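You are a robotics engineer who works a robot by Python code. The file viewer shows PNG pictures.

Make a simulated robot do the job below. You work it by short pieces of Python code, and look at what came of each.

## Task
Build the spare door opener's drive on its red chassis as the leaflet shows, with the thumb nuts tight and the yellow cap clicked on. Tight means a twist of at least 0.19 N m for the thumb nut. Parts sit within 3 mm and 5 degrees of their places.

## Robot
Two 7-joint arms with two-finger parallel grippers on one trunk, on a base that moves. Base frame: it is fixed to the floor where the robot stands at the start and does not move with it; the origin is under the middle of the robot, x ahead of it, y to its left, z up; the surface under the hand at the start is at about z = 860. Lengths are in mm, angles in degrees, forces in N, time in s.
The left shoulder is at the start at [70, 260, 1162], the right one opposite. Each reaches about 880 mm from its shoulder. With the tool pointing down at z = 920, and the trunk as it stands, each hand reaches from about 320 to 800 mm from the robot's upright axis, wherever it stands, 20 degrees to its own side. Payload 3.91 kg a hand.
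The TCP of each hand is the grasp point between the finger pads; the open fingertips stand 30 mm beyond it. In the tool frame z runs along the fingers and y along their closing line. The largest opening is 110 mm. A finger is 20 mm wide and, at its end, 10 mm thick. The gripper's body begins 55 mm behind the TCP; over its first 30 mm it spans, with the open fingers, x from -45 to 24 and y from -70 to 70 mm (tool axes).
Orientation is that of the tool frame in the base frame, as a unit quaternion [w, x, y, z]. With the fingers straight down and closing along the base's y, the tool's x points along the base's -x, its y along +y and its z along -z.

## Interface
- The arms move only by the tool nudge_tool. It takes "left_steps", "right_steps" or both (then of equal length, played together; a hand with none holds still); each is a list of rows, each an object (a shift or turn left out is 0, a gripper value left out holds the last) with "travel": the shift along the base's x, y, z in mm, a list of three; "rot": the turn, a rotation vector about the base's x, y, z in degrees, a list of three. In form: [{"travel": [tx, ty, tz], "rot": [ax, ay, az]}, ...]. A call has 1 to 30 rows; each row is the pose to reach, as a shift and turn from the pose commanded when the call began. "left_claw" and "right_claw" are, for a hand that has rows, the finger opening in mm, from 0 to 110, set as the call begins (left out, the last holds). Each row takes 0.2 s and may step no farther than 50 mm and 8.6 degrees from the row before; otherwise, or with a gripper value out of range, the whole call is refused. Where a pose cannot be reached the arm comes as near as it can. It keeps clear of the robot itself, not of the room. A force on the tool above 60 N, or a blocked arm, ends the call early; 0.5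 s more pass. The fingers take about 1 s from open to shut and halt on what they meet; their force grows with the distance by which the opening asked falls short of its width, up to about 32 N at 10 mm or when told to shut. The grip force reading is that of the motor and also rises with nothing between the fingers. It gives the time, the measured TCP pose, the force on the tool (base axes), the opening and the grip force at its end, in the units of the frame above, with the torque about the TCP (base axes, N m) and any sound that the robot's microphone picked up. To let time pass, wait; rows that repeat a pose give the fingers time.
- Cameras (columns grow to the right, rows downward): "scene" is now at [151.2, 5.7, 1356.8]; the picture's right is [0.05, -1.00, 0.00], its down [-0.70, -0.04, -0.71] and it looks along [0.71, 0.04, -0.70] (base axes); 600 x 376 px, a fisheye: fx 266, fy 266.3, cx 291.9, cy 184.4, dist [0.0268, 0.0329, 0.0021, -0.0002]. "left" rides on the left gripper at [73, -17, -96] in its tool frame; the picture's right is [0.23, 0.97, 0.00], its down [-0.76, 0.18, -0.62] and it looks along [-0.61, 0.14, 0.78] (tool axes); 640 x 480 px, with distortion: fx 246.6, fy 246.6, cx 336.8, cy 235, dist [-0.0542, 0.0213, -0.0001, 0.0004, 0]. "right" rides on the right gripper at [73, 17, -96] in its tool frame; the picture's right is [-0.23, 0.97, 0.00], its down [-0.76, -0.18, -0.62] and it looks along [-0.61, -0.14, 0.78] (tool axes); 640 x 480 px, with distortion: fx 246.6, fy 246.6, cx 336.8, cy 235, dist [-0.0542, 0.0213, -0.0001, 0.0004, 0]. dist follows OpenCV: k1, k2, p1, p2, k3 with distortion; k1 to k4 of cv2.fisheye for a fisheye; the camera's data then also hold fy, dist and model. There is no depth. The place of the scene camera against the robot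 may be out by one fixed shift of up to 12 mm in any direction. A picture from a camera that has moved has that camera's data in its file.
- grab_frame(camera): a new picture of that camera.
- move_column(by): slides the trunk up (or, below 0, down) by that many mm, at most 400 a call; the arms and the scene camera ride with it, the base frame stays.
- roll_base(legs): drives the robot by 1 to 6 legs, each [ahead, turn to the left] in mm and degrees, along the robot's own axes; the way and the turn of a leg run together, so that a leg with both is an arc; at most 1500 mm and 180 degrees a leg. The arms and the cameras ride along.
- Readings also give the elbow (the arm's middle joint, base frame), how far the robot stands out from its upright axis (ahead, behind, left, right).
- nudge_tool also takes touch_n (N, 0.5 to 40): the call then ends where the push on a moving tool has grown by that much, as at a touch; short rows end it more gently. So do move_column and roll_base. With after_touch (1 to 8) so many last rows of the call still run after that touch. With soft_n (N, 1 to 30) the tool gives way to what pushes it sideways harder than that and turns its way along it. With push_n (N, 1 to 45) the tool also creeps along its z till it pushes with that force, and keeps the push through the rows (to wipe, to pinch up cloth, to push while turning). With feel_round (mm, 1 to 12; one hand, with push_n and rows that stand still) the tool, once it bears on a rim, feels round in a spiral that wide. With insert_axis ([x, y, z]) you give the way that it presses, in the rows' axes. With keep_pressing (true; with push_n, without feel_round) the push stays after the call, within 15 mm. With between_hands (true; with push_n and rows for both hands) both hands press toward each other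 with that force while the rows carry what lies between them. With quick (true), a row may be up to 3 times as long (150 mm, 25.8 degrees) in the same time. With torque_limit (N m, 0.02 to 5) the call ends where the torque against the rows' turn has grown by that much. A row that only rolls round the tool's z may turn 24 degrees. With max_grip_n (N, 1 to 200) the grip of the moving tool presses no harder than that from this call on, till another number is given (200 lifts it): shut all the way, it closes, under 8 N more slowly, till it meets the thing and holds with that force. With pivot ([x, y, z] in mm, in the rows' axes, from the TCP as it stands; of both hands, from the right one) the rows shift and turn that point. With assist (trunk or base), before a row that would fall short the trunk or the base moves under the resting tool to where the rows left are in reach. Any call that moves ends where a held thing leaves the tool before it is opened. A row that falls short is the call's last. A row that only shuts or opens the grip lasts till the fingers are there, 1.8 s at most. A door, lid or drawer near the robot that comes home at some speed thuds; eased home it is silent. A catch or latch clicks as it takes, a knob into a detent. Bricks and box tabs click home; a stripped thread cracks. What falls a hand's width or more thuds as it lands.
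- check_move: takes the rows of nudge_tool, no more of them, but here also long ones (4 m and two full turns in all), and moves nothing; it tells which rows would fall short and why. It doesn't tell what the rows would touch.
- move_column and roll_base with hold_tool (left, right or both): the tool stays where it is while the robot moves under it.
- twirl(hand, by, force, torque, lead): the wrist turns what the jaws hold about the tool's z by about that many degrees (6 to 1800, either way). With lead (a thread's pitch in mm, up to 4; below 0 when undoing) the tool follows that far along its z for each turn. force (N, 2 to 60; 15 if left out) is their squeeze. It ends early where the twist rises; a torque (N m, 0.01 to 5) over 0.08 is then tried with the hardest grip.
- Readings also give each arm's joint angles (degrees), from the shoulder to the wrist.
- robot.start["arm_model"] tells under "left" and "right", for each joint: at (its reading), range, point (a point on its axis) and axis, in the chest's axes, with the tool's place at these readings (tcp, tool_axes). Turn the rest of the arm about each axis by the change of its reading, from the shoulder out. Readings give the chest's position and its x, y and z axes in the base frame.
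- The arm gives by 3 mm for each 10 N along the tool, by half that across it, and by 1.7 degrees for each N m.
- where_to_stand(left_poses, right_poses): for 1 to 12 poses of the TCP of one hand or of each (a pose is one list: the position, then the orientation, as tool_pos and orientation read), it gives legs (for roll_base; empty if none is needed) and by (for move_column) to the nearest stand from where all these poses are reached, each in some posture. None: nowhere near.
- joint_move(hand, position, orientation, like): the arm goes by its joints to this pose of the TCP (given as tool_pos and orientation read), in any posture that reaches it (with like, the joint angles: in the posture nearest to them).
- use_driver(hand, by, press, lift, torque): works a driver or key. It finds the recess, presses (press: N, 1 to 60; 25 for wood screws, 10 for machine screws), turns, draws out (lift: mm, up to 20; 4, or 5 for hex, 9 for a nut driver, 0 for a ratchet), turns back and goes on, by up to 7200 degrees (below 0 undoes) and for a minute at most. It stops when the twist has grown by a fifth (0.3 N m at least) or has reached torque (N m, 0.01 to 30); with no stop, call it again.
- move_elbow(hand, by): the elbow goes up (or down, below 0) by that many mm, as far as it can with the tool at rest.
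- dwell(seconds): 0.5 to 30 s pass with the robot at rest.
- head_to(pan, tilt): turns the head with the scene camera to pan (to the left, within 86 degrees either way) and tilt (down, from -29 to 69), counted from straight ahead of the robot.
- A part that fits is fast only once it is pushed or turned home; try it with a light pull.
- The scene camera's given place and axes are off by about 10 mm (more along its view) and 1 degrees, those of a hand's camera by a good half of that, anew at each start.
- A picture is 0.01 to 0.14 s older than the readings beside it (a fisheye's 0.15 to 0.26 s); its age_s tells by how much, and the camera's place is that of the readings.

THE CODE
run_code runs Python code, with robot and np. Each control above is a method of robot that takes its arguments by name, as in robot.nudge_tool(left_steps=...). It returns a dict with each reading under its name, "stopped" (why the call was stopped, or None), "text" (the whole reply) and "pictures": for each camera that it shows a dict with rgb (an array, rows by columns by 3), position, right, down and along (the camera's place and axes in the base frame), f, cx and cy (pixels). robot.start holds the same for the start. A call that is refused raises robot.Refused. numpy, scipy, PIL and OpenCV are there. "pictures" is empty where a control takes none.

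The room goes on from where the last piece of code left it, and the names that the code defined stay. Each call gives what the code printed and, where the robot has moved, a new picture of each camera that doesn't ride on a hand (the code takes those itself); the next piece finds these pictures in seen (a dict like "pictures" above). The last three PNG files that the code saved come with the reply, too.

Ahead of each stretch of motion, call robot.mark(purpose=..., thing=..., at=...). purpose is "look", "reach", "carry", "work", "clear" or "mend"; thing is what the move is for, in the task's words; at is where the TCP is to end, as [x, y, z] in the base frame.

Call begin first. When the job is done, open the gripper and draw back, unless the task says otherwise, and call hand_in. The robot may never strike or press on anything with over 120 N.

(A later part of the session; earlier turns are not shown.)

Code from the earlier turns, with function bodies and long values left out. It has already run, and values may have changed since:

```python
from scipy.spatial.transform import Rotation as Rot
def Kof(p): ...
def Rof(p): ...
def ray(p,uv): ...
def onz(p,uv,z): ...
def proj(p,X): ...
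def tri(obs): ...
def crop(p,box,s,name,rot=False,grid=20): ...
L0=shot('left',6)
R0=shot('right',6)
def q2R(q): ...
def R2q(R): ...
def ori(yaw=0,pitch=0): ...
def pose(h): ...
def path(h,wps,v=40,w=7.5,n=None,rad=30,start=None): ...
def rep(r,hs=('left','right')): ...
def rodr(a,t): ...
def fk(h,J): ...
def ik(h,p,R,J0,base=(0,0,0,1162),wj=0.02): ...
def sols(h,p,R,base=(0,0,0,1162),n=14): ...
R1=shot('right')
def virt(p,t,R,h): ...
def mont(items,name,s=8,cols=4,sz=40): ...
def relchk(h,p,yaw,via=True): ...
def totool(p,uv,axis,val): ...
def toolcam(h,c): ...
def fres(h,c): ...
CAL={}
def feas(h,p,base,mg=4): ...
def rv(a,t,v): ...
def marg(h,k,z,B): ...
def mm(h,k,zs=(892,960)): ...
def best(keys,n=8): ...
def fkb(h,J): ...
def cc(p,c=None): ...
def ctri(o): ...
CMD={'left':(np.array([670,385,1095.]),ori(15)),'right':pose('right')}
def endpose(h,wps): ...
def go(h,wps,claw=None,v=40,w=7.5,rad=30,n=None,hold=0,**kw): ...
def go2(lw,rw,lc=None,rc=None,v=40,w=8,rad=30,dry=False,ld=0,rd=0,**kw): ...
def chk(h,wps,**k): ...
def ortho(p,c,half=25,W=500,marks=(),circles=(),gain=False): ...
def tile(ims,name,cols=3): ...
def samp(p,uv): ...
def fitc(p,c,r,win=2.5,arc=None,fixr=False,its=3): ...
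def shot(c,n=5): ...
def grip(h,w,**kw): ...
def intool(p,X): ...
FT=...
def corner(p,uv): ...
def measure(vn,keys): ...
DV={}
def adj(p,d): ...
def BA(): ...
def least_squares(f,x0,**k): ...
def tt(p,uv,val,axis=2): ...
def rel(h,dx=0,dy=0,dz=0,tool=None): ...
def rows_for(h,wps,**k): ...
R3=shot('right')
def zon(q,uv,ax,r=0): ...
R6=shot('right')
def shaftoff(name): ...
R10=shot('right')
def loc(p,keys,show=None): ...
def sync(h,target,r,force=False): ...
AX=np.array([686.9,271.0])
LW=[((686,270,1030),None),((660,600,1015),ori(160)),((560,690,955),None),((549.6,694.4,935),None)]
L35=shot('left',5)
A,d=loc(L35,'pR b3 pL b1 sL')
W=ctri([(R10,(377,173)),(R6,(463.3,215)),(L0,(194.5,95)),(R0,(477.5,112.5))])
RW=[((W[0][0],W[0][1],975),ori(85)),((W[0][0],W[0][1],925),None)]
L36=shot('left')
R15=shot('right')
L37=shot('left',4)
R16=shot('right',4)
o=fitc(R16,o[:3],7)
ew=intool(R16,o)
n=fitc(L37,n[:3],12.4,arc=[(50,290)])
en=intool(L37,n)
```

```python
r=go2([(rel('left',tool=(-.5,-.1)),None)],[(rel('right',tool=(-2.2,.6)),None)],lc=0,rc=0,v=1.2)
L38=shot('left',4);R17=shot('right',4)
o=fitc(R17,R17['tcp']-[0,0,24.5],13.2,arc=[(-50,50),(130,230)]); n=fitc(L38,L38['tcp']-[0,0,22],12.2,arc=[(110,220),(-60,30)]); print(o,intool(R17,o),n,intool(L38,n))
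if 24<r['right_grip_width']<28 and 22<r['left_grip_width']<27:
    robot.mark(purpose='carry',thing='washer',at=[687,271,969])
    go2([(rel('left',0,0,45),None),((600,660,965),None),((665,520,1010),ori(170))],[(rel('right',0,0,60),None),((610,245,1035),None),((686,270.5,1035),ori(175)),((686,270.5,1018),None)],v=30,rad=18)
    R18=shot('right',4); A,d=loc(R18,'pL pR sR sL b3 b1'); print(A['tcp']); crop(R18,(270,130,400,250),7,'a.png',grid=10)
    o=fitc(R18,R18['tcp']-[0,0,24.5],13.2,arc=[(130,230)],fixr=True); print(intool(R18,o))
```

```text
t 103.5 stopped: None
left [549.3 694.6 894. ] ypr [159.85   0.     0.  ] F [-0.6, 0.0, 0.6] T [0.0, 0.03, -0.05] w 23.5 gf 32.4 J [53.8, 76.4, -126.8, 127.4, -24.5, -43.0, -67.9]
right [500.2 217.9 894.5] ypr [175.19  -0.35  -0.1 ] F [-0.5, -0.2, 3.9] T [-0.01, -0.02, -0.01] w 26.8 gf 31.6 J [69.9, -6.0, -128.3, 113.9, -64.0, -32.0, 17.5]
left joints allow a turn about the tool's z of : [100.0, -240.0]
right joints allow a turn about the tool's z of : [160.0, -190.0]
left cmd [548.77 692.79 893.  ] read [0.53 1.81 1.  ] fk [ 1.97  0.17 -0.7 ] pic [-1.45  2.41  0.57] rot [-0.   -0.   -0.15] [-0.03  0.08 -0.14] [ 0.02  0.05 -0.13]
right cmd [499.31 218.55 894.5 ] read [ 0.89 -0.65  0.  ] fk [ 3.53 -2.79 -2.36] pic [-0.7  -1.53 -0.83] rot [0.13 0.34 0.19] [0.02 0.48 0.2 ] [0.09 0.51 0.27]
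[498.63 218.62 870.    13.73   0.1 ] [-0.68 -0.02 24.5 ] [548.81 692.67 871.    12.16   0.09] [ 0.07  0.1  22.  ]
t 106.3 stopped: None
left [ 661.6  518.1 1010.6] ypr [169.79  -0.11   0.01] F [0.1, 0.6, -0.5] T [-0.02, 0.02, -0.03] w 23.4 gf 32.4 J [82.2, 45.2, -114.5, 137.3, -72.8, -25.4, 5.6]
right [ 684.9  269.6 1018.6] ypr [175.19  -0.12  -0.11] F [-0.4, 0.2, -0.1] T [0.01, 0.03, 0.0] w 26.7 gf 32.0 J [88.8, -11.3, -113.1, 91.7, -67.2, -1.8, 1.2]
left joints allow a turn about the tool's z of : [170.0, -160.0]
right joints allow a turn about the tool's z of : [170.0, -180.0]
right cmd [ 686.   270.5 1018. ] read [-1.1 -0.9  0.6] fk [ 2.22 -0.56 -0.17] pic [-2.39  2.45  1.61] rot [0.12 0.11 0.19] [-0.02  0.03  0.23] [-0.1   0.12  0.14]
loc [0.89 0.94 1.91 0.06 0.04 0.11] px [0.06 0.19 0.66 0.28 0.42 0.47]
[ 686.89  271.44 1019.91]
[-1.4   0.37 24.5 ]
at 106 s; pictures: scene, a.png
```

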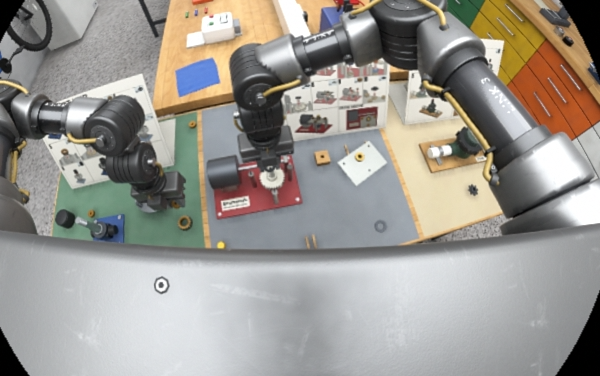

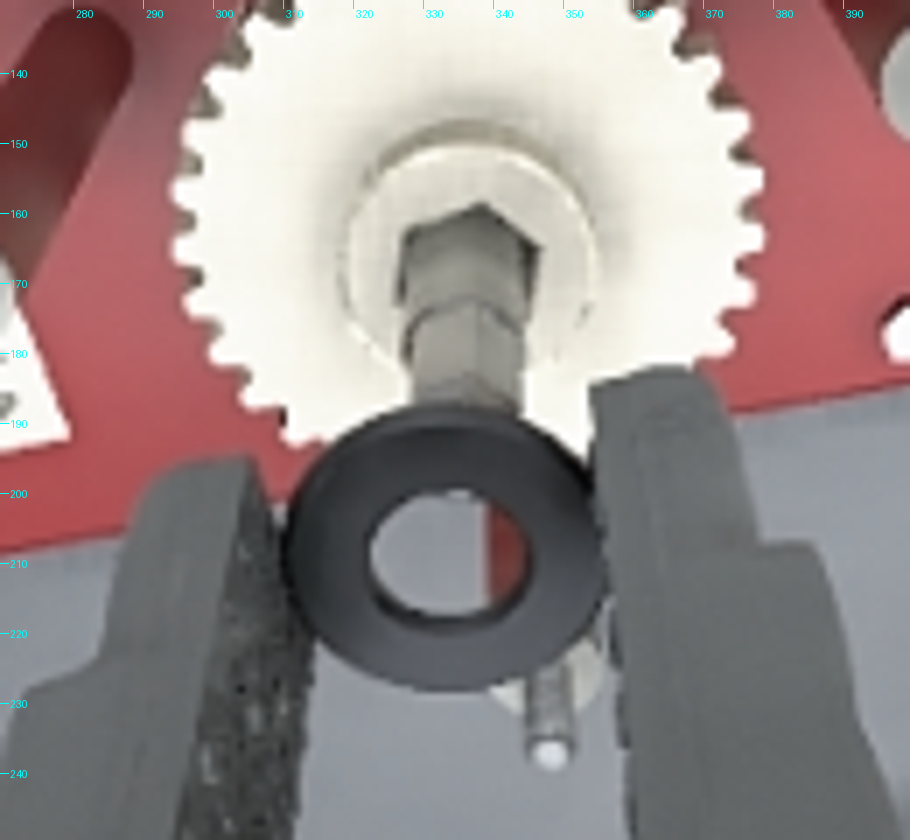

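```python
q=cc(A); wt=tt(R18,[(333.6,209.3)],24.5)[0]; gc=A['tcp']+A['R'].apply(wt)
u=(q['position'][:2]-AX);u/=np.linalg.norm(u)
e1=onz(q,(336.2,167.5),939)[:2];e2=onz(q,(336,172.3),958.5)[:2]-5.8*u;e3=onz(q,(335.5,200.7),982)[:2]+3*u;print(wt,gc,e1,e2,e3)
e=(e1+e2+e3)/3-gc[:2];print(e)
assert np.linalg.norm(e)<2.5
go('right',[(rel('right',e[0],e[1],-6),None),(rel('right',e[0],e[1],-54),None)],v=4,rad=2,touch_n=3)
R19=shot('right',4); A,d=loc(R19,'pL pR sR sL b3'); print(A['tcp']); crop(R19,(270,150,400,290),7,'a.png',grid=10)
```

```text
[-0.72  0.28 24.5 ] [686.13 271.24 995.41] [686.85 269.65] [686.06 270.13] [686.53 269.98]
[ 0.35 -1.32]
t 109.6 stopped: stopped in row 14 (right hand): the force on the tool changed by as much as was asked; the commanded pose now lies on the row's line, as far along as the tool got
right [686.8 267.4 973.2] ypr [175.19  -0.12  -0.11] F [-0.8, 0.7, 0.6] T [0.07, -0.02, -0.01] w 26.7 gf 31.8 J [83.6, -11.9, -116.9, 86.3, -64.1, -4.6, -3.0]
right joints allow a turn about the tool's z of : [180.0, -180.0]
stopped in row 14 (right hand) : the force on the tool changed by as much as was asked; the commanded pose now lies on the row's line, as far along as the tool got
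right resync, off by [ 0.45 -1.78  9.2 ] 0.2
right cmd [686.8 267.4 973.2] read [0. 0. 0.] fk [ 3.72 -0.48 -2.48] pic [-0.95  3.38 -0.65] rot [0.12 0.11 0.19] [0.02 0.05 0.18] [0.05 0.18 0.24]
loc [ 1.38  1.63 -0.96  0.1  -0.13  0.18] px [2.24 0.59 0.62 0.62 0.32]
[688.18 269.03 972.24]
at 110 s; pictures: scene, a.png
```

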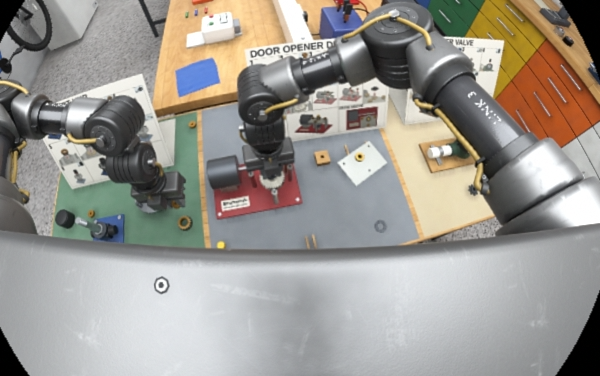

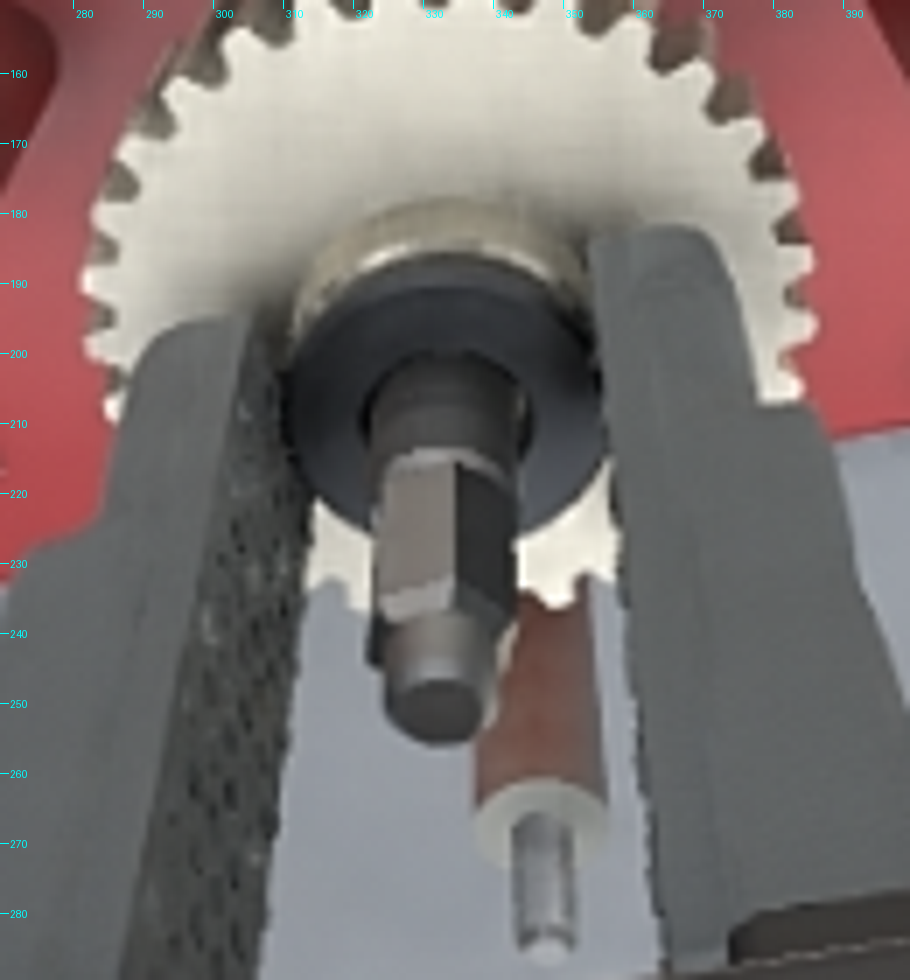

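```python
CMD['right']=(np.array([686.4,269.2,971.5]),ori(175))
robot.mark(purpose='clear',thing='washer',at=[686,269,1030])
grip('right',42)
R20=shot('right',4); crop(R20,(270,150,400,290),6,'a.png',grid=10)
A1=adj(R1,DV['R1']);A3=adj(R3,DV['R3'])
H={}
for k,(a,b) in dict(L=((360.3,148),(400.3,127)),F=((309.3,130),(482.5,109)),c1=((372.5,151),(382,133)),c2=((343.3,95),(445,169)),c3=((269,146),(556,44))).items():
    H[k],e=ctri([(A1,a),(A3,b)]); print(k,H[k],e)
zp=np.mean([v[2] for v in H.values()]); H['R']=onz(cc(A1),(304.5,181.5),zp);H['c4']=onz(cc(A1),(302.8,192),zp); print(H['R'],H['c4'])
def fit2(a,b):
    a=np.array(a)[:,:2];b=np.array(b)[:,:2]; a0=a-a.mean(0);b0=b-b.mean(0); th=np.arctan2((a0[:,0]*b0[:,1]-a0[:,1]*b0[:,0]).sum(),(a0*b0).sum())
    M=np.array([[np.cos(th),-np.sin(th)],[np.sin(th),np.cos(th)]]); return np.degrees(th),a0@M.T-b0
print(fit2([H['L'],H['F'],H['R'],FT['plb'][:3]],[FT['sL'][:3],FT['sF'][:3],FT['sR'][:3],FT['seat'][:3]]))
tile([ortho(A1,(680,-10,zp),80,700),ortho(A3,(680,-10,zp),80,700)],'b.png')
```

```text
t 110.1 stopped: None
right [687.9 267.9 972.6] ypr [175.19  -0.12  -0.11] F [-0.9, 0.2, 0.5] T [-0.02, -0.04, -0.03] w 41.8 gf 0.1 J [83.5, -11.8, -116.9, 86.4, -64.0, -4.7, -3.1]
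left_mean force : [0.12, -0.04, -0.38]
right_mean force : [0.36, 0.59, 0.36]
right joints allow a turn about the tool's z of : [180.0, -180.0]
right cmd [686.4 269.2 971.5] read [ 1.5 -1.3  1.1] fk [ 3.54 -2.3  -1.43] pic [-0.29 -1.55  1.33] rot [0.12 0.11 0.19] [0.13 0.08 0.27] [-0.01  0.11  0.18]
L [695.08  50.38 870.67] [array([-0.1,  0. ]), array([-0.1,  0.1])]
F [653.97 -18.77 866.62] [array([-0.1,  0. ]), array([-0.1,  0.1])]
c1 [703.05  67.51 872.05] [array([-0.3,  0.1]), array([-0.3,  0.3])]
c2 [619.92  38.81 862.91] [array([-0.5,  0.1]), array([-0.5,  0.4])]
c3 [662.3  -84.46 869.24] [array([ 0.2, -0.1]), array([ 0.5, -0.4])]
[731.57 -49.25 868.3 ] [749.85 -57.84 868.3 ]
(np.float64(-24.792756744289434), array([[ 0.1 ,  0.41],
       [ 0.18,  0.77],
       [ 1.01, -2.16],
       [-1.29,  0.98]]))
at 110 s; pictures: scene, a.png, b.png
```

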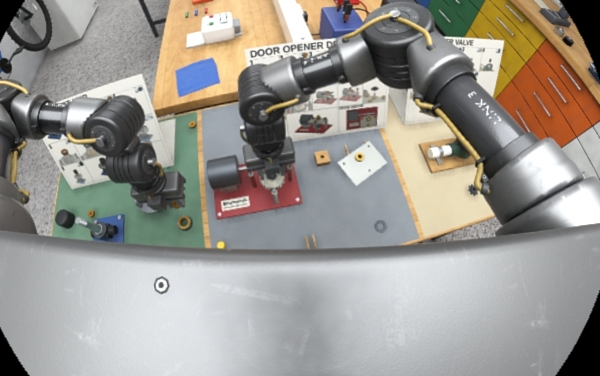

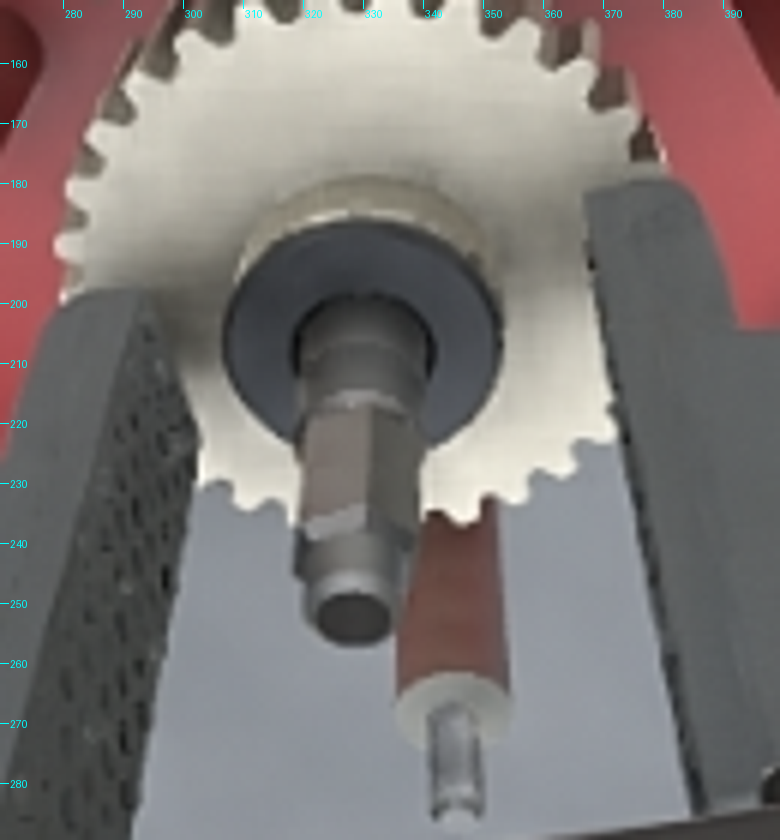

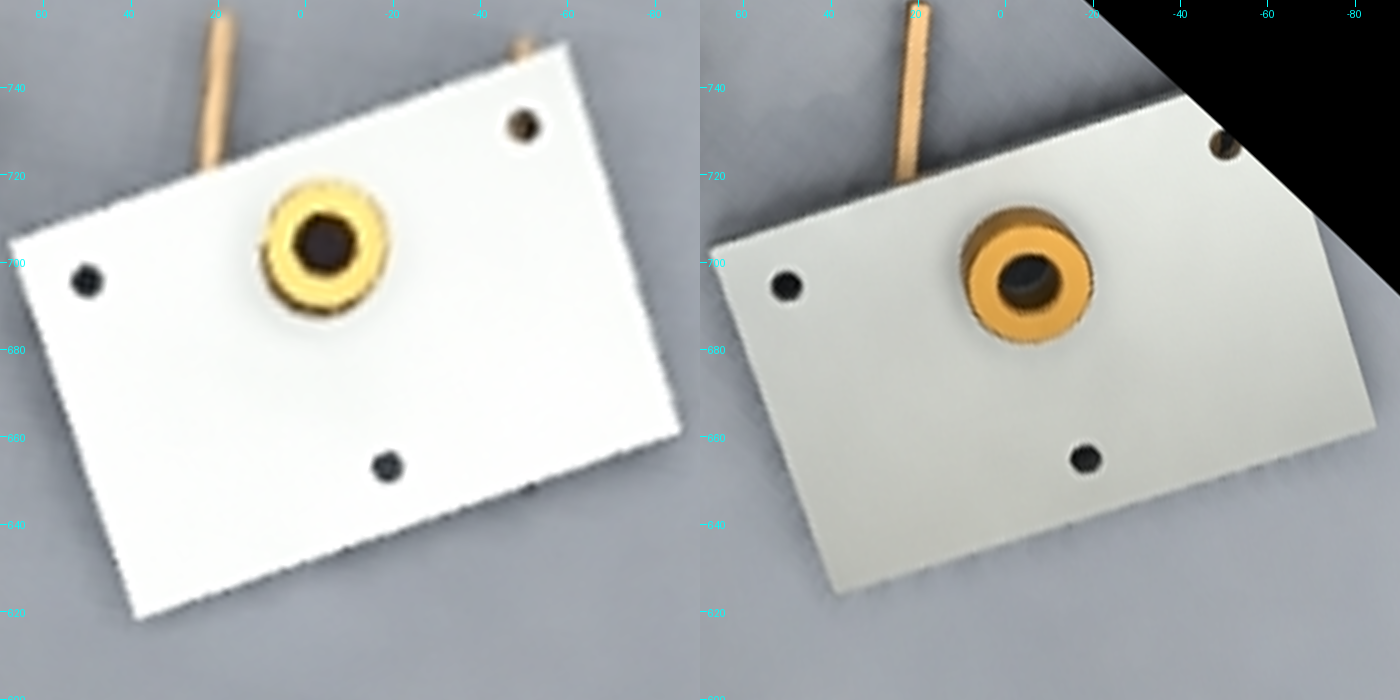

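```python
H['R'],e=ctri([(A1,(304.5,181.5)),(A3,proj(cc(A3),(726.7,-50.3,zp))[0])]);print(H['R'],e)
Pp=np.array([H[k] for k in('L','F','R','c1','c2','c3')]); co=np.linalg.lstsq(np.c_[Pp[:,:2],np.ones(6)],Pp[:,2],rcond=None)[0]; print(co*100,np.c_[Pp[:,:2],np.ones(6)]@co-Pp[:,2])
nrm=np.array([-co[0],-co[1],1]);nrm/=np.linalg.norm(nrm)
AXc=np.array([686.5,270.3])
PM={k:np.r_[np.array(FT['s'+k][:2])-AXc,0] for k in 'LFR'}
a=np.array([PM[k] for k in 'LFR']);b=np.array([H[k] for k in 'LFR'])
Rp,_=Rot.align_vectors(np.r_[b-b.mean(0),[nrm*200]],np.r_[a-a.mean(0),[[0,0,200]]]); tp=b.mean(0)-Rp.apply(a.mean(0)); print(Rp.as_euler('ZYX',degrees=True),tp,Rp.apply(a)+tp-b,'bush top',Rp.inv().apply(FT['plb'][:3]-tp))
for k in('c1','c2','c3'): PM[k]=Rp.inv().apply(H[k]-tp);print(k,PM[k])
Rg=Rp*ori(175); hov=tp+nrm*75
robot.mark(purpose='reach',thing='top plate',at=[float(x) for x in tp+nrm*32])
go('right',[(rel('right',0,0,58),None),((692,100,1025),None),(tp+nrm*120,Rg),(hov,None)],claw=44,v=30,rad=14)
R21=shot('right'); crop(R21,(120,40,560,320),3,'a.png')
```

```text
[728.36 -47.48 875.44] [array([ 0., -0.]), array([ 0., -0.])]
[   10.93    -1.08 79551.06] [ 0.25  0.55  0.17 -0.44 -0.08 -0.45]
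[24.43 -5.45 -3.14] [700.51  -2.96 871.77] [[ 0.06  0.04 -0.06]
 [-0.28  0.02  0.18]
 [ 0.23 -0.06 -0.12]] bush top [-0.01  0.19  8.76]
c1 [31.34 63.16  0.75]
c2 [-56.69  71.44   0.42]
c3 [-68.43 -58.54   0.78]
t 113.3 stopped: None
right [692.9  -2.3 946.7] ypr [-160.39    5.49    2.58] F [0.1, -0.2, -0.1] T [-0.01, -0.03, 0.0] w 44.7 gf 0.0 J [85.5, 23.8, -125.4, 98.4, -50.6, -14.5, -53.8]
right joints allow a turn about the tool's z of : [240.0, -120.0]
right cmd [692.37  -2.15 946.32] read [ 0.53 -0.15  0.38] fk [ 3.09  0.38 -2.51] pic [-0.75  2.01  0.47] rot [-0.    0.22  0.21] [0.02 0.2  0.37] [0.06 0.23 0.29]
at 113 s; pictures: scene, a.png
```

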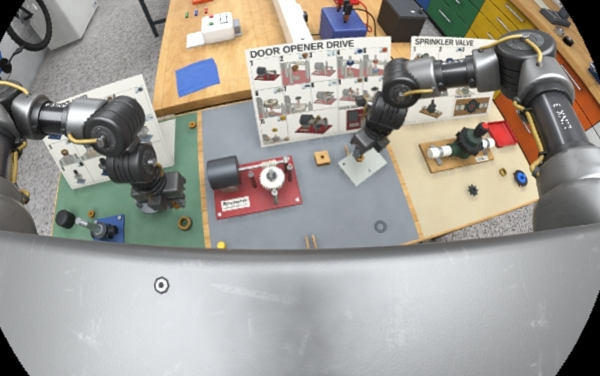

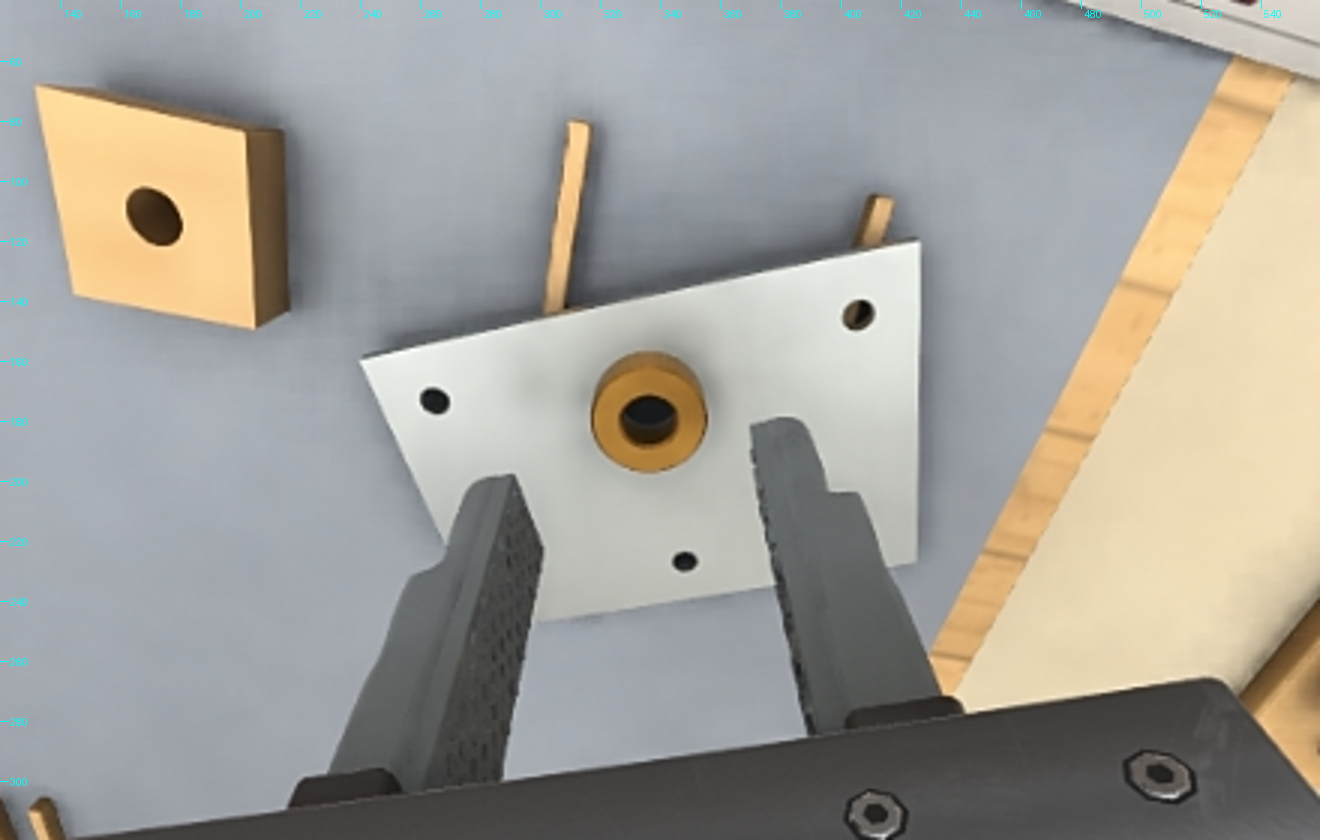

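```python
PM['B']=np.array([0,0,8.8]);PM['c4']=PM['c1']+PM['c3']-PM['c2']
for k in('c1','c2','c3','c4'): PM[k][2]=0
def blob(p,uv,r):
    g=p['rgb'].astype(float).max(2) if r>9 else p['rgb'][:,:,2].astype(float); uv=np.array(uv,float)
    for i in range(4):
        u0,v0=np.round(uv).astype(int); vv,uu=np.mgrid[v0-r:v0+r+1,u0-r:u0+r+1]; G=g[vv,uu]; m=np.hypot(uu-uv[0],vv-uv[1])<=r
        hi=np.median(G[m&(np.hypot(uu-uv[0],vv-uv[1])>r-1.5)]); w=np.clip((hi*.85-G)/(hi*.3),0,1)*m; uv=np.array([(w*uu).sum(),(w*vv).sum()])/w.sum()
    return uv
def platepose(p,obs,z0):
    k=toolcam('right',CAL['right']); R0_=ori(175).inv()
    def f(x): return np.concatenate([(proj(k,(Rot.from_rotvec(x[3:],degrees=True)*R0_).apply(PM[n])+x[:3])[0]-uv)*(.3 if n[0]=='c' else 1) for n,uv in obs.items()])
    s=least_squares(f,[0,0,z0,0,0,0]); print('plate in tool',s.x,'res',s.fun); return s.x[:3],Rot.from_rotvec(s.x[3:],degrees=True)*R0_
ob={'L':blob(R21,(264.6,173),8),'R':blob(R21,(405.7,144.4),8),'F':blob(R21,(348,226.7),7),'B':blob(R21,(336,179.3),13),'c1':(239.5,159.7),'c4':(426,119.7),'c3':(425.5,226.7)};print(ob)
tpl,Rpl=platepose(R21,ob,75)
p0,Rc=CMD['right']
go('right',[(p0+Rc.apply(tpl-[0,0,32]),None)],v=15)
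R22=shot('right'); crop(R22,(180,100,500,300),4,'a.png')
def pobs(p,t,R,keys='LRFB'):
    k=toolcam('right',CAL['right']); return {n:blob(p,proj(k,R.apply(PM[n])+t)[0],16 if n=='B' else 9) for n in keys}
ob=pobs(R22,np.array([0,0,32]),Rpl);print(ob);tpl,Rpl=platepose(R22,ob,32)
```

```text
{'L': array([264.5 , 173.15]), 'R': array([405.74, 144.57]), 'F': array([347.81, 226.74]), 'B': array([335.83, 179.74]), 'c1': (239.5, 159.7), 'c4': (426, 119.7), 'c3': (425.5, 226.7)}
plate in tool [-2.78  1.19 75.27 -1.37  0.55  0.15] res [-0.17 -0.18 -0.03 -0.07  0.19  0.01  0.05  0.13  0.18  0.14 -0.12  0.14 -0.15  0.05]
t 114.3 stopped: None
right [696.7  -4.1 904.1] ypr [-160.39    5.49    2.58] F [-0.1, 0.6, 0.7] T [0.01, 0.0, 0.0] w 44.7 gf 0.1 J [79.4, 23.3, -124.0, 91.5, -48.5, -15.7, -59.3]
right joints allow a turn about the tool's z of : [250.0, -120.0]
right cmd [694.86  -4.65 903.09] read [1.84 0.55 1.01] fk [ 3.77 -0.82 -1.08] pic [-1.61  0.37  0.43] rot [-0.    0.22  0.21] [0.01 0.21 0.33] [0.06 0.26 0.24]
{'L': array([242.92, 200.71]), 'R': array([419.06, 167.13]), 'F': array([346.41, 260.24]), 'B': array([330.76, 210.47])}
plate in tool [-0.39 -1.04 32.13 -1.37  0.58  0.  ] res [-0.12 -0.13 -0.13  0.04  0.18  0.01  0.1   0.08]
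at 114 s; pictures: scene, a.png
```

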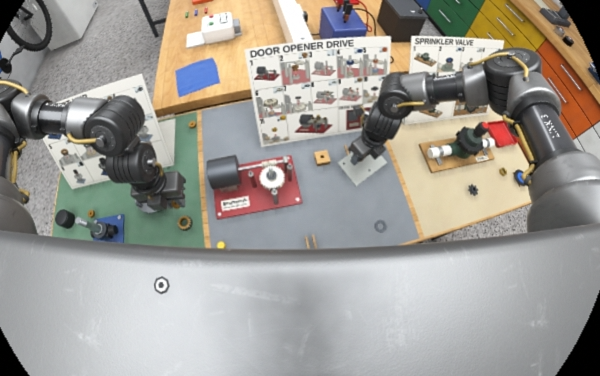

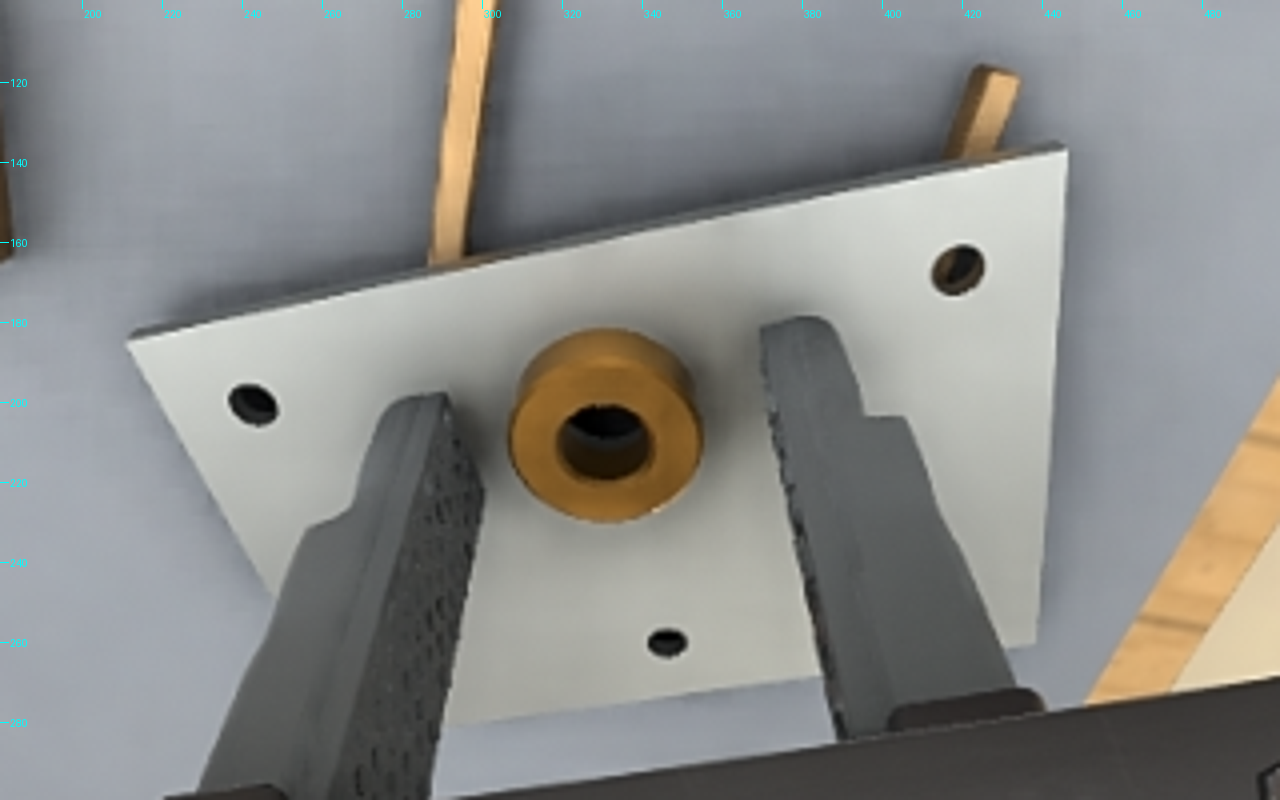

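```python
p0,Rc=CMD['right']
r=go('right',[(p0+Rc.apply([-.4,-1.0,1.2]),Rc*Rot.from_rotvec([-1.2,.5,0],degrees=True))],claw=0,hold=3)
R23=shot('right',3); tpl,Rpl=platepose(R23,pobs(R23,np.array([0,0,31]),ori(175).inv()),31)
assert 25<r['right_grip_width']<30
robot.mark(purpose='carry',thing='top plate',at=[686.5,270,980])
go('right',[(rel('right',-4,0,50),None),((688,110,1045),ori(182)),((686,270,1045),ori(175)),((686,270,1026),None)],v=25,rad=17)
R24=shot('right'); crop(R24,(180,60,500,300),4,'a.png'); tpl,Rpl=platepose(R24,pobs(R24,tpl,Rpl),31)
```

```text
t 115.1 stopped: None
right [693.5  -5.4 902.9] ypr [-160.22    5.78    3.57] F [-0.7, 0.2, 2.6] T [0.16, 0.02, 0.0] w 27.5 gf 31.9 J [79.3, 23.2, -124.2, 92.2, -48.6, -17.3, -58.7]
left_mean force : [-0.39, 0.21, -0.34]
right_mean force : [-0.24, -0.46, 2.89]
right joints allow a turn about the tool's z of : [250.0, -120.0]
right cmd [694.29  -3.85 901.81] read [-0.79 -1.55  1.09] fk [ 3.03 -1.51 -0.51] pic [0.22 0.41 0.37] rot [0.13 0.49 0.37] [0.2  0.38 0.42] [0.24 0.43 0.29]
plate in tool [-0.39 -0.09 32.2  -0.09 -0.29 -0.39] res [-0.09 -0.15 -0.12 -0.01  0.14  0.    0.09  0.15]
t 118.8 stopped: None
right [ 686.2  271.2 1025.3] ypr [175.41  -0.12  -0.11] F [-0.5, -0.2, -2.8] T [0.0, -0.04, -0.01] w 27.5 gf 32.3 J [86.9, -10.2, -109.0, 91.4, -71.7, -3.5, -0.4]
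right joints allow a turn about the tool's z of : [170.0, -180.0]
right cmd [ 686.  270. 1026.] read [ 0.2  1.2 -0.7] fk [ 3.13 -0.89 -2.13] pic [-0.76  0.87 -0.86] rot [0.12 0.11 0.41] [-0.07 -0.01  0.51] [-0.09  0.06  0.54]
plate in tool [ 0.68 -0.79 31.2  -3.79 -1.14 -1.58] res [-0.18 -2.52 -1.35 -1.71  0.17  0.24  1.47  3.96]
at 119 s; pictures: scene, a.png
```

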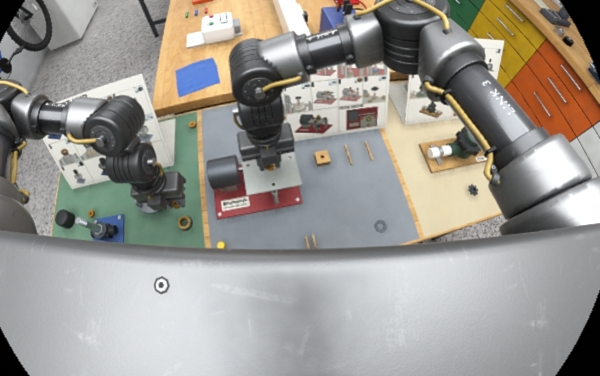

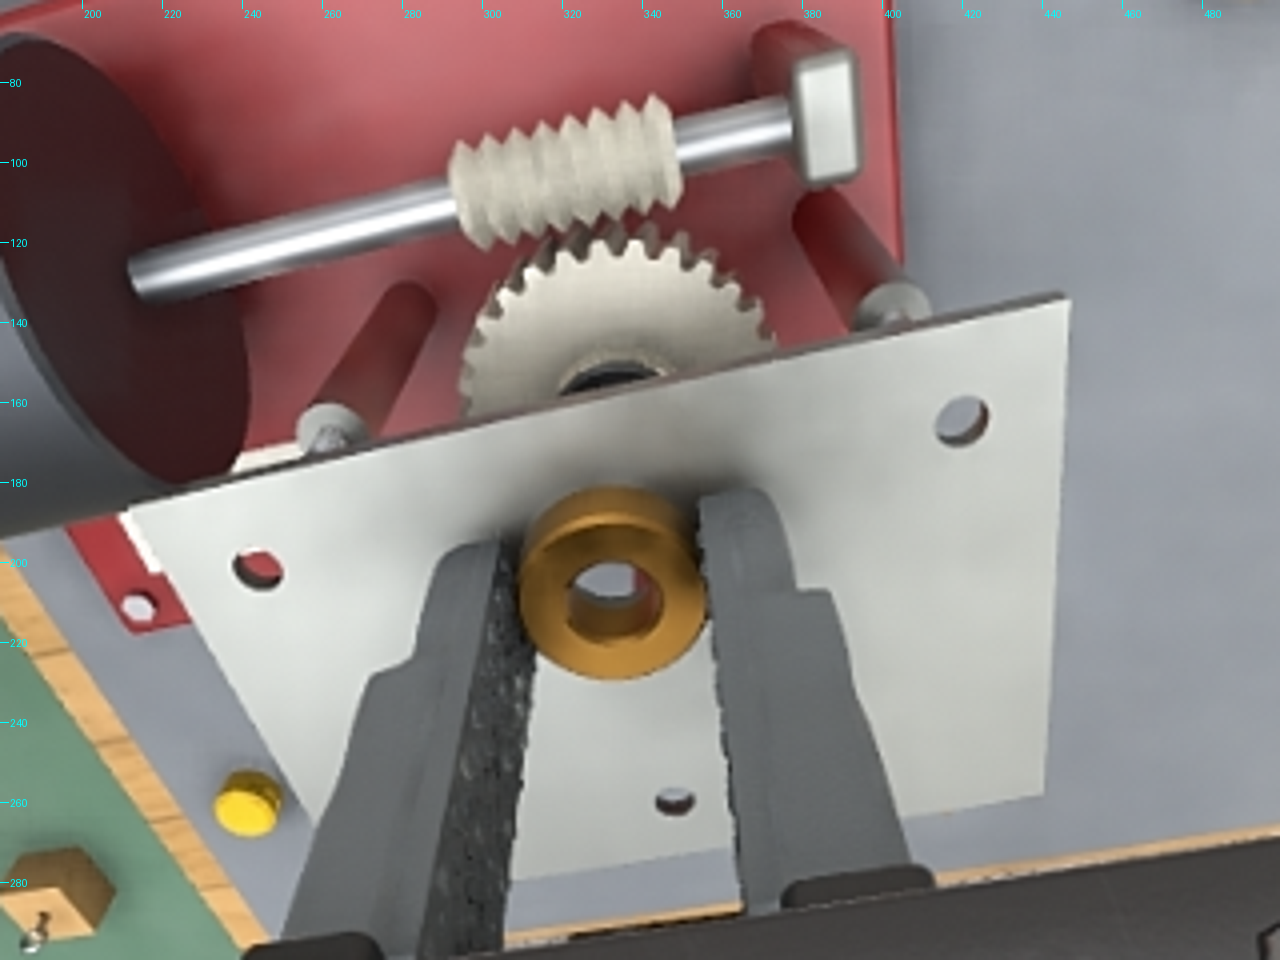

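```python
print(pobs(R23,np.array([0,0,32]),ori(175).inv()))
tpl,Rpl=platepose(R24,{'L':np.array((243.9,201.5)),'R':np.array((419.7,164.5)),'F':np.array((348.2,259.6)),'B':np.array((332.8,210))},32)
def loc2(p,items):
    d=np.zeros(6); ims=[]
    for it in range(2):
        A=adj(p,d); uv=[];X=[]; ims=[]
        for k,arc in items:
            f=fitc(A,FT[k][:3],FT[k][3] if k[0]!='b' else 4.8,arc=arc,fixr=arc is not None or k[0]=='s',its=4); uv.append(proj(cc(A),f[:3])[0]); X.append(FT[k][:3]); ims.append(ortho(A,FT[k][:3],13,200,circles=[f[[0,1,3]]]))
        s=least_squares(lambda d:np.r_[(proj(cc(adj(p,d)),X)-uv).ravel()/.3,d[:3]/1.5,(d[3:]-rot0(p))/.12],d,loss='soft_l1',f_scale=1.5); d=s.x
    print('loc',d,'px',np.abs(s.fun[:-6]).reshape(-1,2).max(1)*.3); tile(ims,'b.png',8); return adj(p,d),d
def rot0(p): return np.mean([(p[k][1]*p['R'].inv()).as_rotvec(degrees=True) for k in('read','fk','pic')],0)
A,d=loc2(R24,[('pL',[(-100,100)]),('pR',[(-90,80)]),('b3',None),('b2',None)])
def platerr(A):
    for k in 'LFRB':
        X=A['tcp']+A['R'].apply(Rpl.apply(PM[k])+tpl); print(k,X,(np.array(FT['s'+k][:2]) if k!='B' else AXc)-X[:2])
    print('plate rot',(A['R']*Rpl).as_rotvec(degrees=True))
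platerr(A)
```

```text
{'L': array([244.01, 201.75]), 'R': array([420.  , 165.19]), 'F': array([348.25, 260.65]), 'B': array([332.68, 209.78])}
plate in tool [-0.26 -0.11 32.44  0.05  0.54 -0.48] res [-0.12  0.1  -0.01  0.21  0.18 -0.02 -0.03 -0.31]
loc [ 1.79  0.26 -0.52  0.02  0.08  0.53] px [0.08 0.07 0.03 0.13]
L [703.58 321.59 993.19] [-0.09 -0.4 ]
F [638.   274.53 992.64] [-0.92  0.77]
R [695.85 218.27 993.07] [-1.92 -0.25]
B [ 687.42  270.4  1001.83] [-0.92 -0.1 ]
plate rot [ 0.03 -0.46  1.01]
at 119 s; pictures: b.png
```

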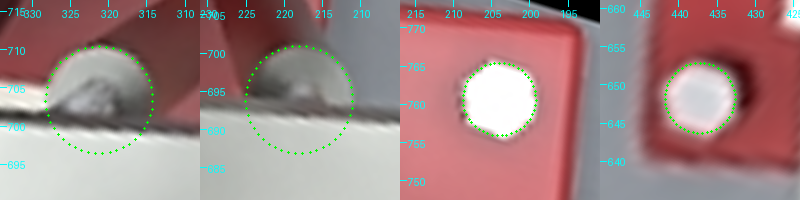

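```python
Rn=Rot.from_rotvec([0,.45,-1.0],degrees=True)*CMD['right'][1]
go('right',[(rel('right',-.7,-.1,-5),Rn),(rel('right',-.7,-.1,-25.5),None)],v=4,rad=2,touch_n=4)
R25=shot('right'); crop(R25,(180,100,460,280),5,'a.png')
A,d=loc2(R25,[('pL',[(-60,60)]),('pR',[(-60,50)]),('b3',None),('b2',None)]); platerr(A)
```

```text
t 120.5 stopped: None
right [ 686.8  269.9 1002.3] ypr [174.61  -0.46  -0.09] F [-0.8, 0.3, -3.2] T [0.0, -0.07, 0.0] w 27.5 gf 32.3 J [85.0, -10.7, -111.9, 89.0, -68.9, -4.1, -1.2]
right joints allow a turn about the tool's z of : [180.0, -180.0]
right cmd [ 685.3  269.9 1000.5] read [1.5 0.  1.8] fk [ 3.7  -1.42 -0.68] pic [-0.4   0.38  0.73] rot [0.14 0.   0.61] [ 0.11 -0.01  0.56] [0.15 0.01 0.49]
loc [ 3.3  -0.56  0.79  0.18  0.16  0.52] px [0.63 0.4  0.44 0.05]
L [704.99 320.47 968.99] [-1.51  0.72]
F [638.59 274.58 968.93] [-1.51  0.72]
R [695.43 217.3  968.67] [-1.5   0.72]
B [688.02 269.55 977.65] [-1.52  0.75]
plate rot [ 0.18  0.08 -0.  ]
at 121 s; pictures: scene, a.png, b.png
```

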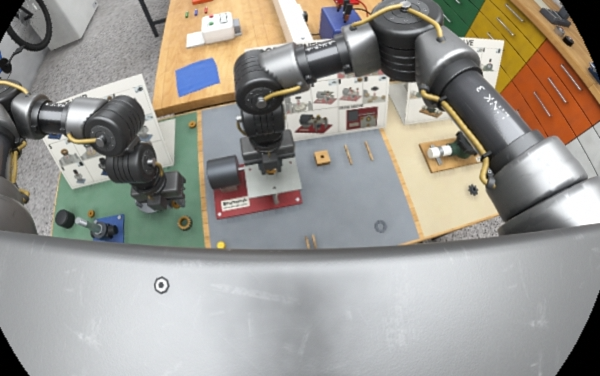

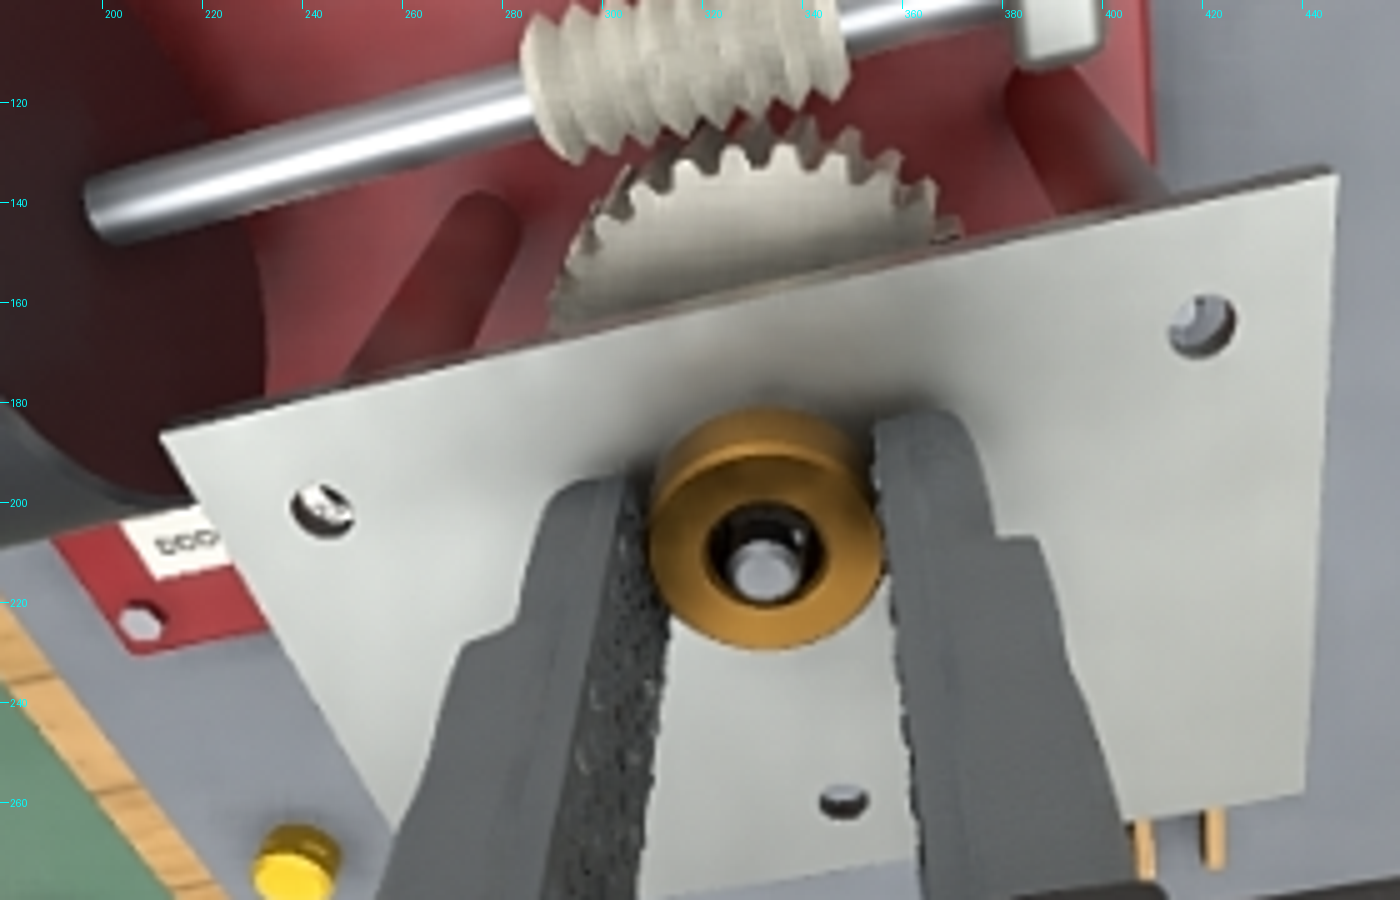

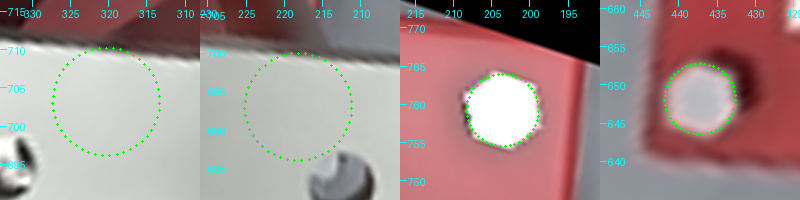

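```python
A,d=loc2(R25,[('b3',None),('b2',None)]); platerr(A)
tile([ortho(A,FT['s'+k][:3],9,circles=[(*FT['s'+k][:2],2.4)],gain=True) for k in 'LRF'],'a.png')
```

```text
loc [-0.29  0.03 -0.13  0.12 -0.   -0.25] px [0.12 0.22]
L [702.18 320.8  968.06] [1.31 0.39]
F [635.16 275.8  967.86] [ 1.92 -0.5 ]
R [691.24 217.77 967.83] [2.69 0.25]
B [684.5  270.12 976.73] [2.   0.18]
plate rot [ 0.12 -0.09 -0.77]
at 121 s; pictures: b.png, a.png
```

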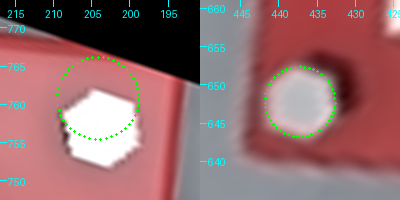

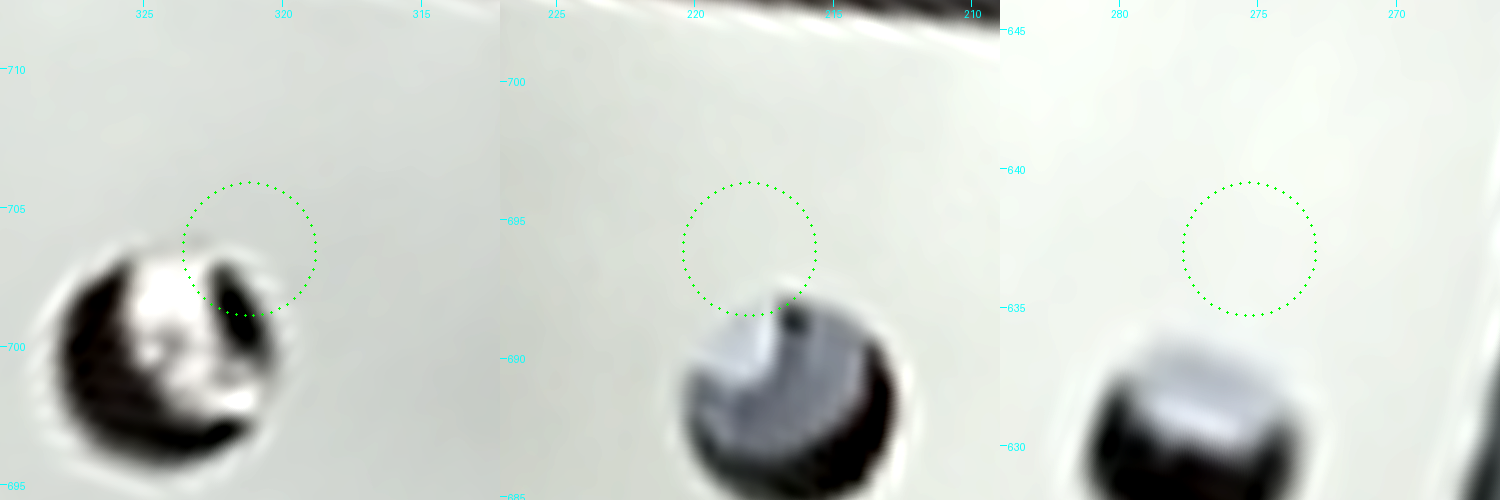

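```python
def loc2(p,items,d0=None):
    d=np.r_[np.zeros(3) if d0 is None else d0,rot0(p)]
    for it in range(2):
        A=adj(p,d); uv=[];X=[]; ims=[]
        for k,arc in items:
            f=fitc(A,FT[k][:3],FT[k][3] if k[0]!='b' else 4.7,arc=arc,fixr=arc is not None or k[0] in'sb',its=4); uv.append(proj(cc(A),f[:3])[0]); X.append(FT[k][:3]); ims.append(ortho(A,FT[k][:3],13,200,circles=[f[[0,1,3]]]))
        s=least_squares(lambda d:np.r_[(proj(cc(adj(p,d)),X)-uv).ravel()/.3,d[:3]/2,(d[3:]-rot0(p))/.12],d); d=s.x
    print('loc',d,'px',np.abs(s.fun[:-6]).reshape(-1,2).max(1)*.3); tile(ims,'b.png',8); return adj(p,d),d
A,d=loc2(R25,[('b3',None),('b2',None)],(3,0,.5)); platerr(A)
tile([ortho(A,FT['s'+k][:3],9,circles=[(*FT['s'+k][:2],2.4)],gain=True) for k in 'LRF'],'a.png')
print(tt(R25,[(332.2,213.5)],20))
```

```text
loc [ 2.63 -0.36  0.86  0.13 -0.02  0.51] px [0.04 0.07]
L [704.43 320.65 969.07] [-0.95  0.54]
F [638.02 274.76 968.83] [-0.94  0.54]
R [694.86 217.48 968.81] [-0.94  0.54]
B [687.42 269.74 977.72] [-0.92  0.56]
plate rot [ 0.13 -0.11 -0.01]
[[-0.46 -0.41 20.  ]]
at 121 s; pictures: b.png, a.png
```

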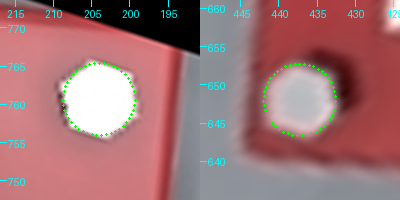

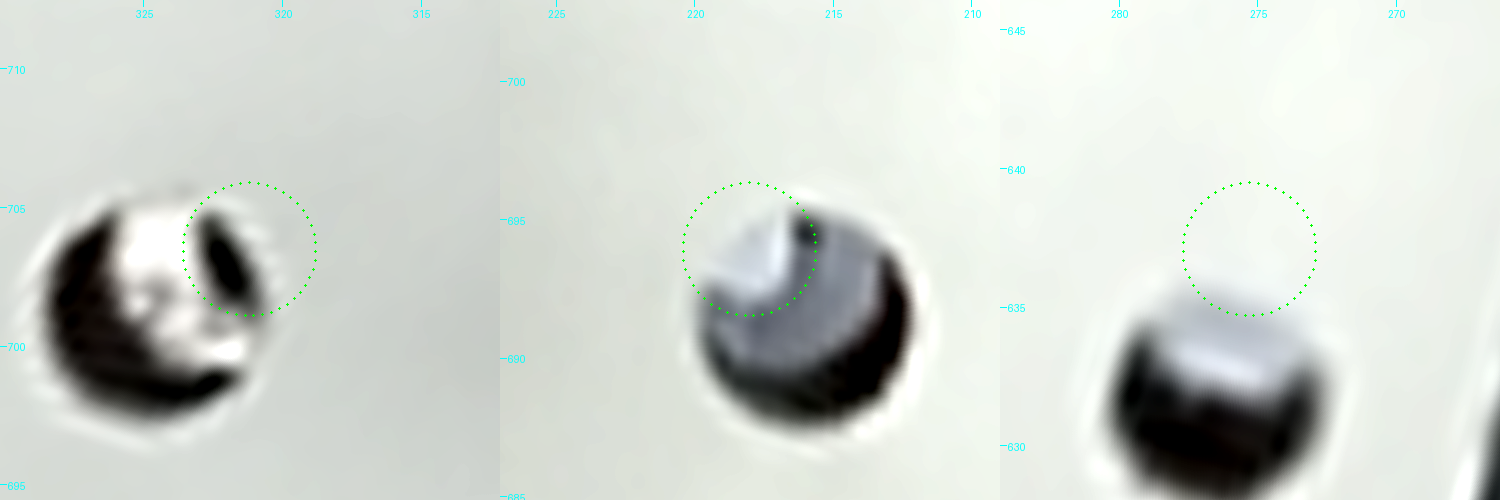

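```python
go('right',[(rel('right',-.7,.6,-1.5),None),(rel('right',-.7,.6,-24),None)],v=2.5,rad=.5,touch_n=6)
R26=shot('right'); crop(R26,(180,100,460,290),5,'a.png')
A,d=loc2(R26,[('b3',None),('sR',None),('sL',None)],(1,1,0)); platerr(A)
```

```text
t 123.1 stopped: stopped in row 10 (right hand): the force on the tool changed by as much as was asked; the commanded pose now lies on the row's line, as far along as the tool got
right [685.9 271.5 982.5] ypr [174.61  -0.57   0.03] F [0.4, -0.1, -2.8] T [-0.08, -0.08, 0.0] w 27.5 gf 32.2 J [82.9, -11.3, -113.3, 86.8, -67.7, -5.3, -2.6]
right joints allow a turn about the tool's z of : [180.0, -180.0]
stopped in row 10 (right hand) : the force on the tool changed by as much as was asked; the commanded pose now lies on the row's line, as far along as the tool got
right resync, off by [1.3 1.  6. ] 0.6
right cmd [685.9 271.5 982.5] read [0. 0. 0.] fk [ 2.44 -1.01 -1.36] pic [-1.16  0.38  0.53] rot [0.03 0.12 0.61] [ 0.13 -0.01  0.55] [0.06 0.03 0.54]
loc [ 0.93 -0.74 -0.41 -0.04 -0.09  0.6 ] px [0.27 0.28 0.2 ]
L [703.3  321.79 949.67] [ 0.19 -0.6 ]
F [636.96 275.8  949.49] [ 0.12 -0.51]
R [693.89 218.61 949.71] [ 0.04 -0.59]
B [686.36 270.88 958.45] [ 0.14 -0.58]
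plate rot [-0.04 -0.18  0.08]
at 123 s; pictures: scene, a.png, b.png
```

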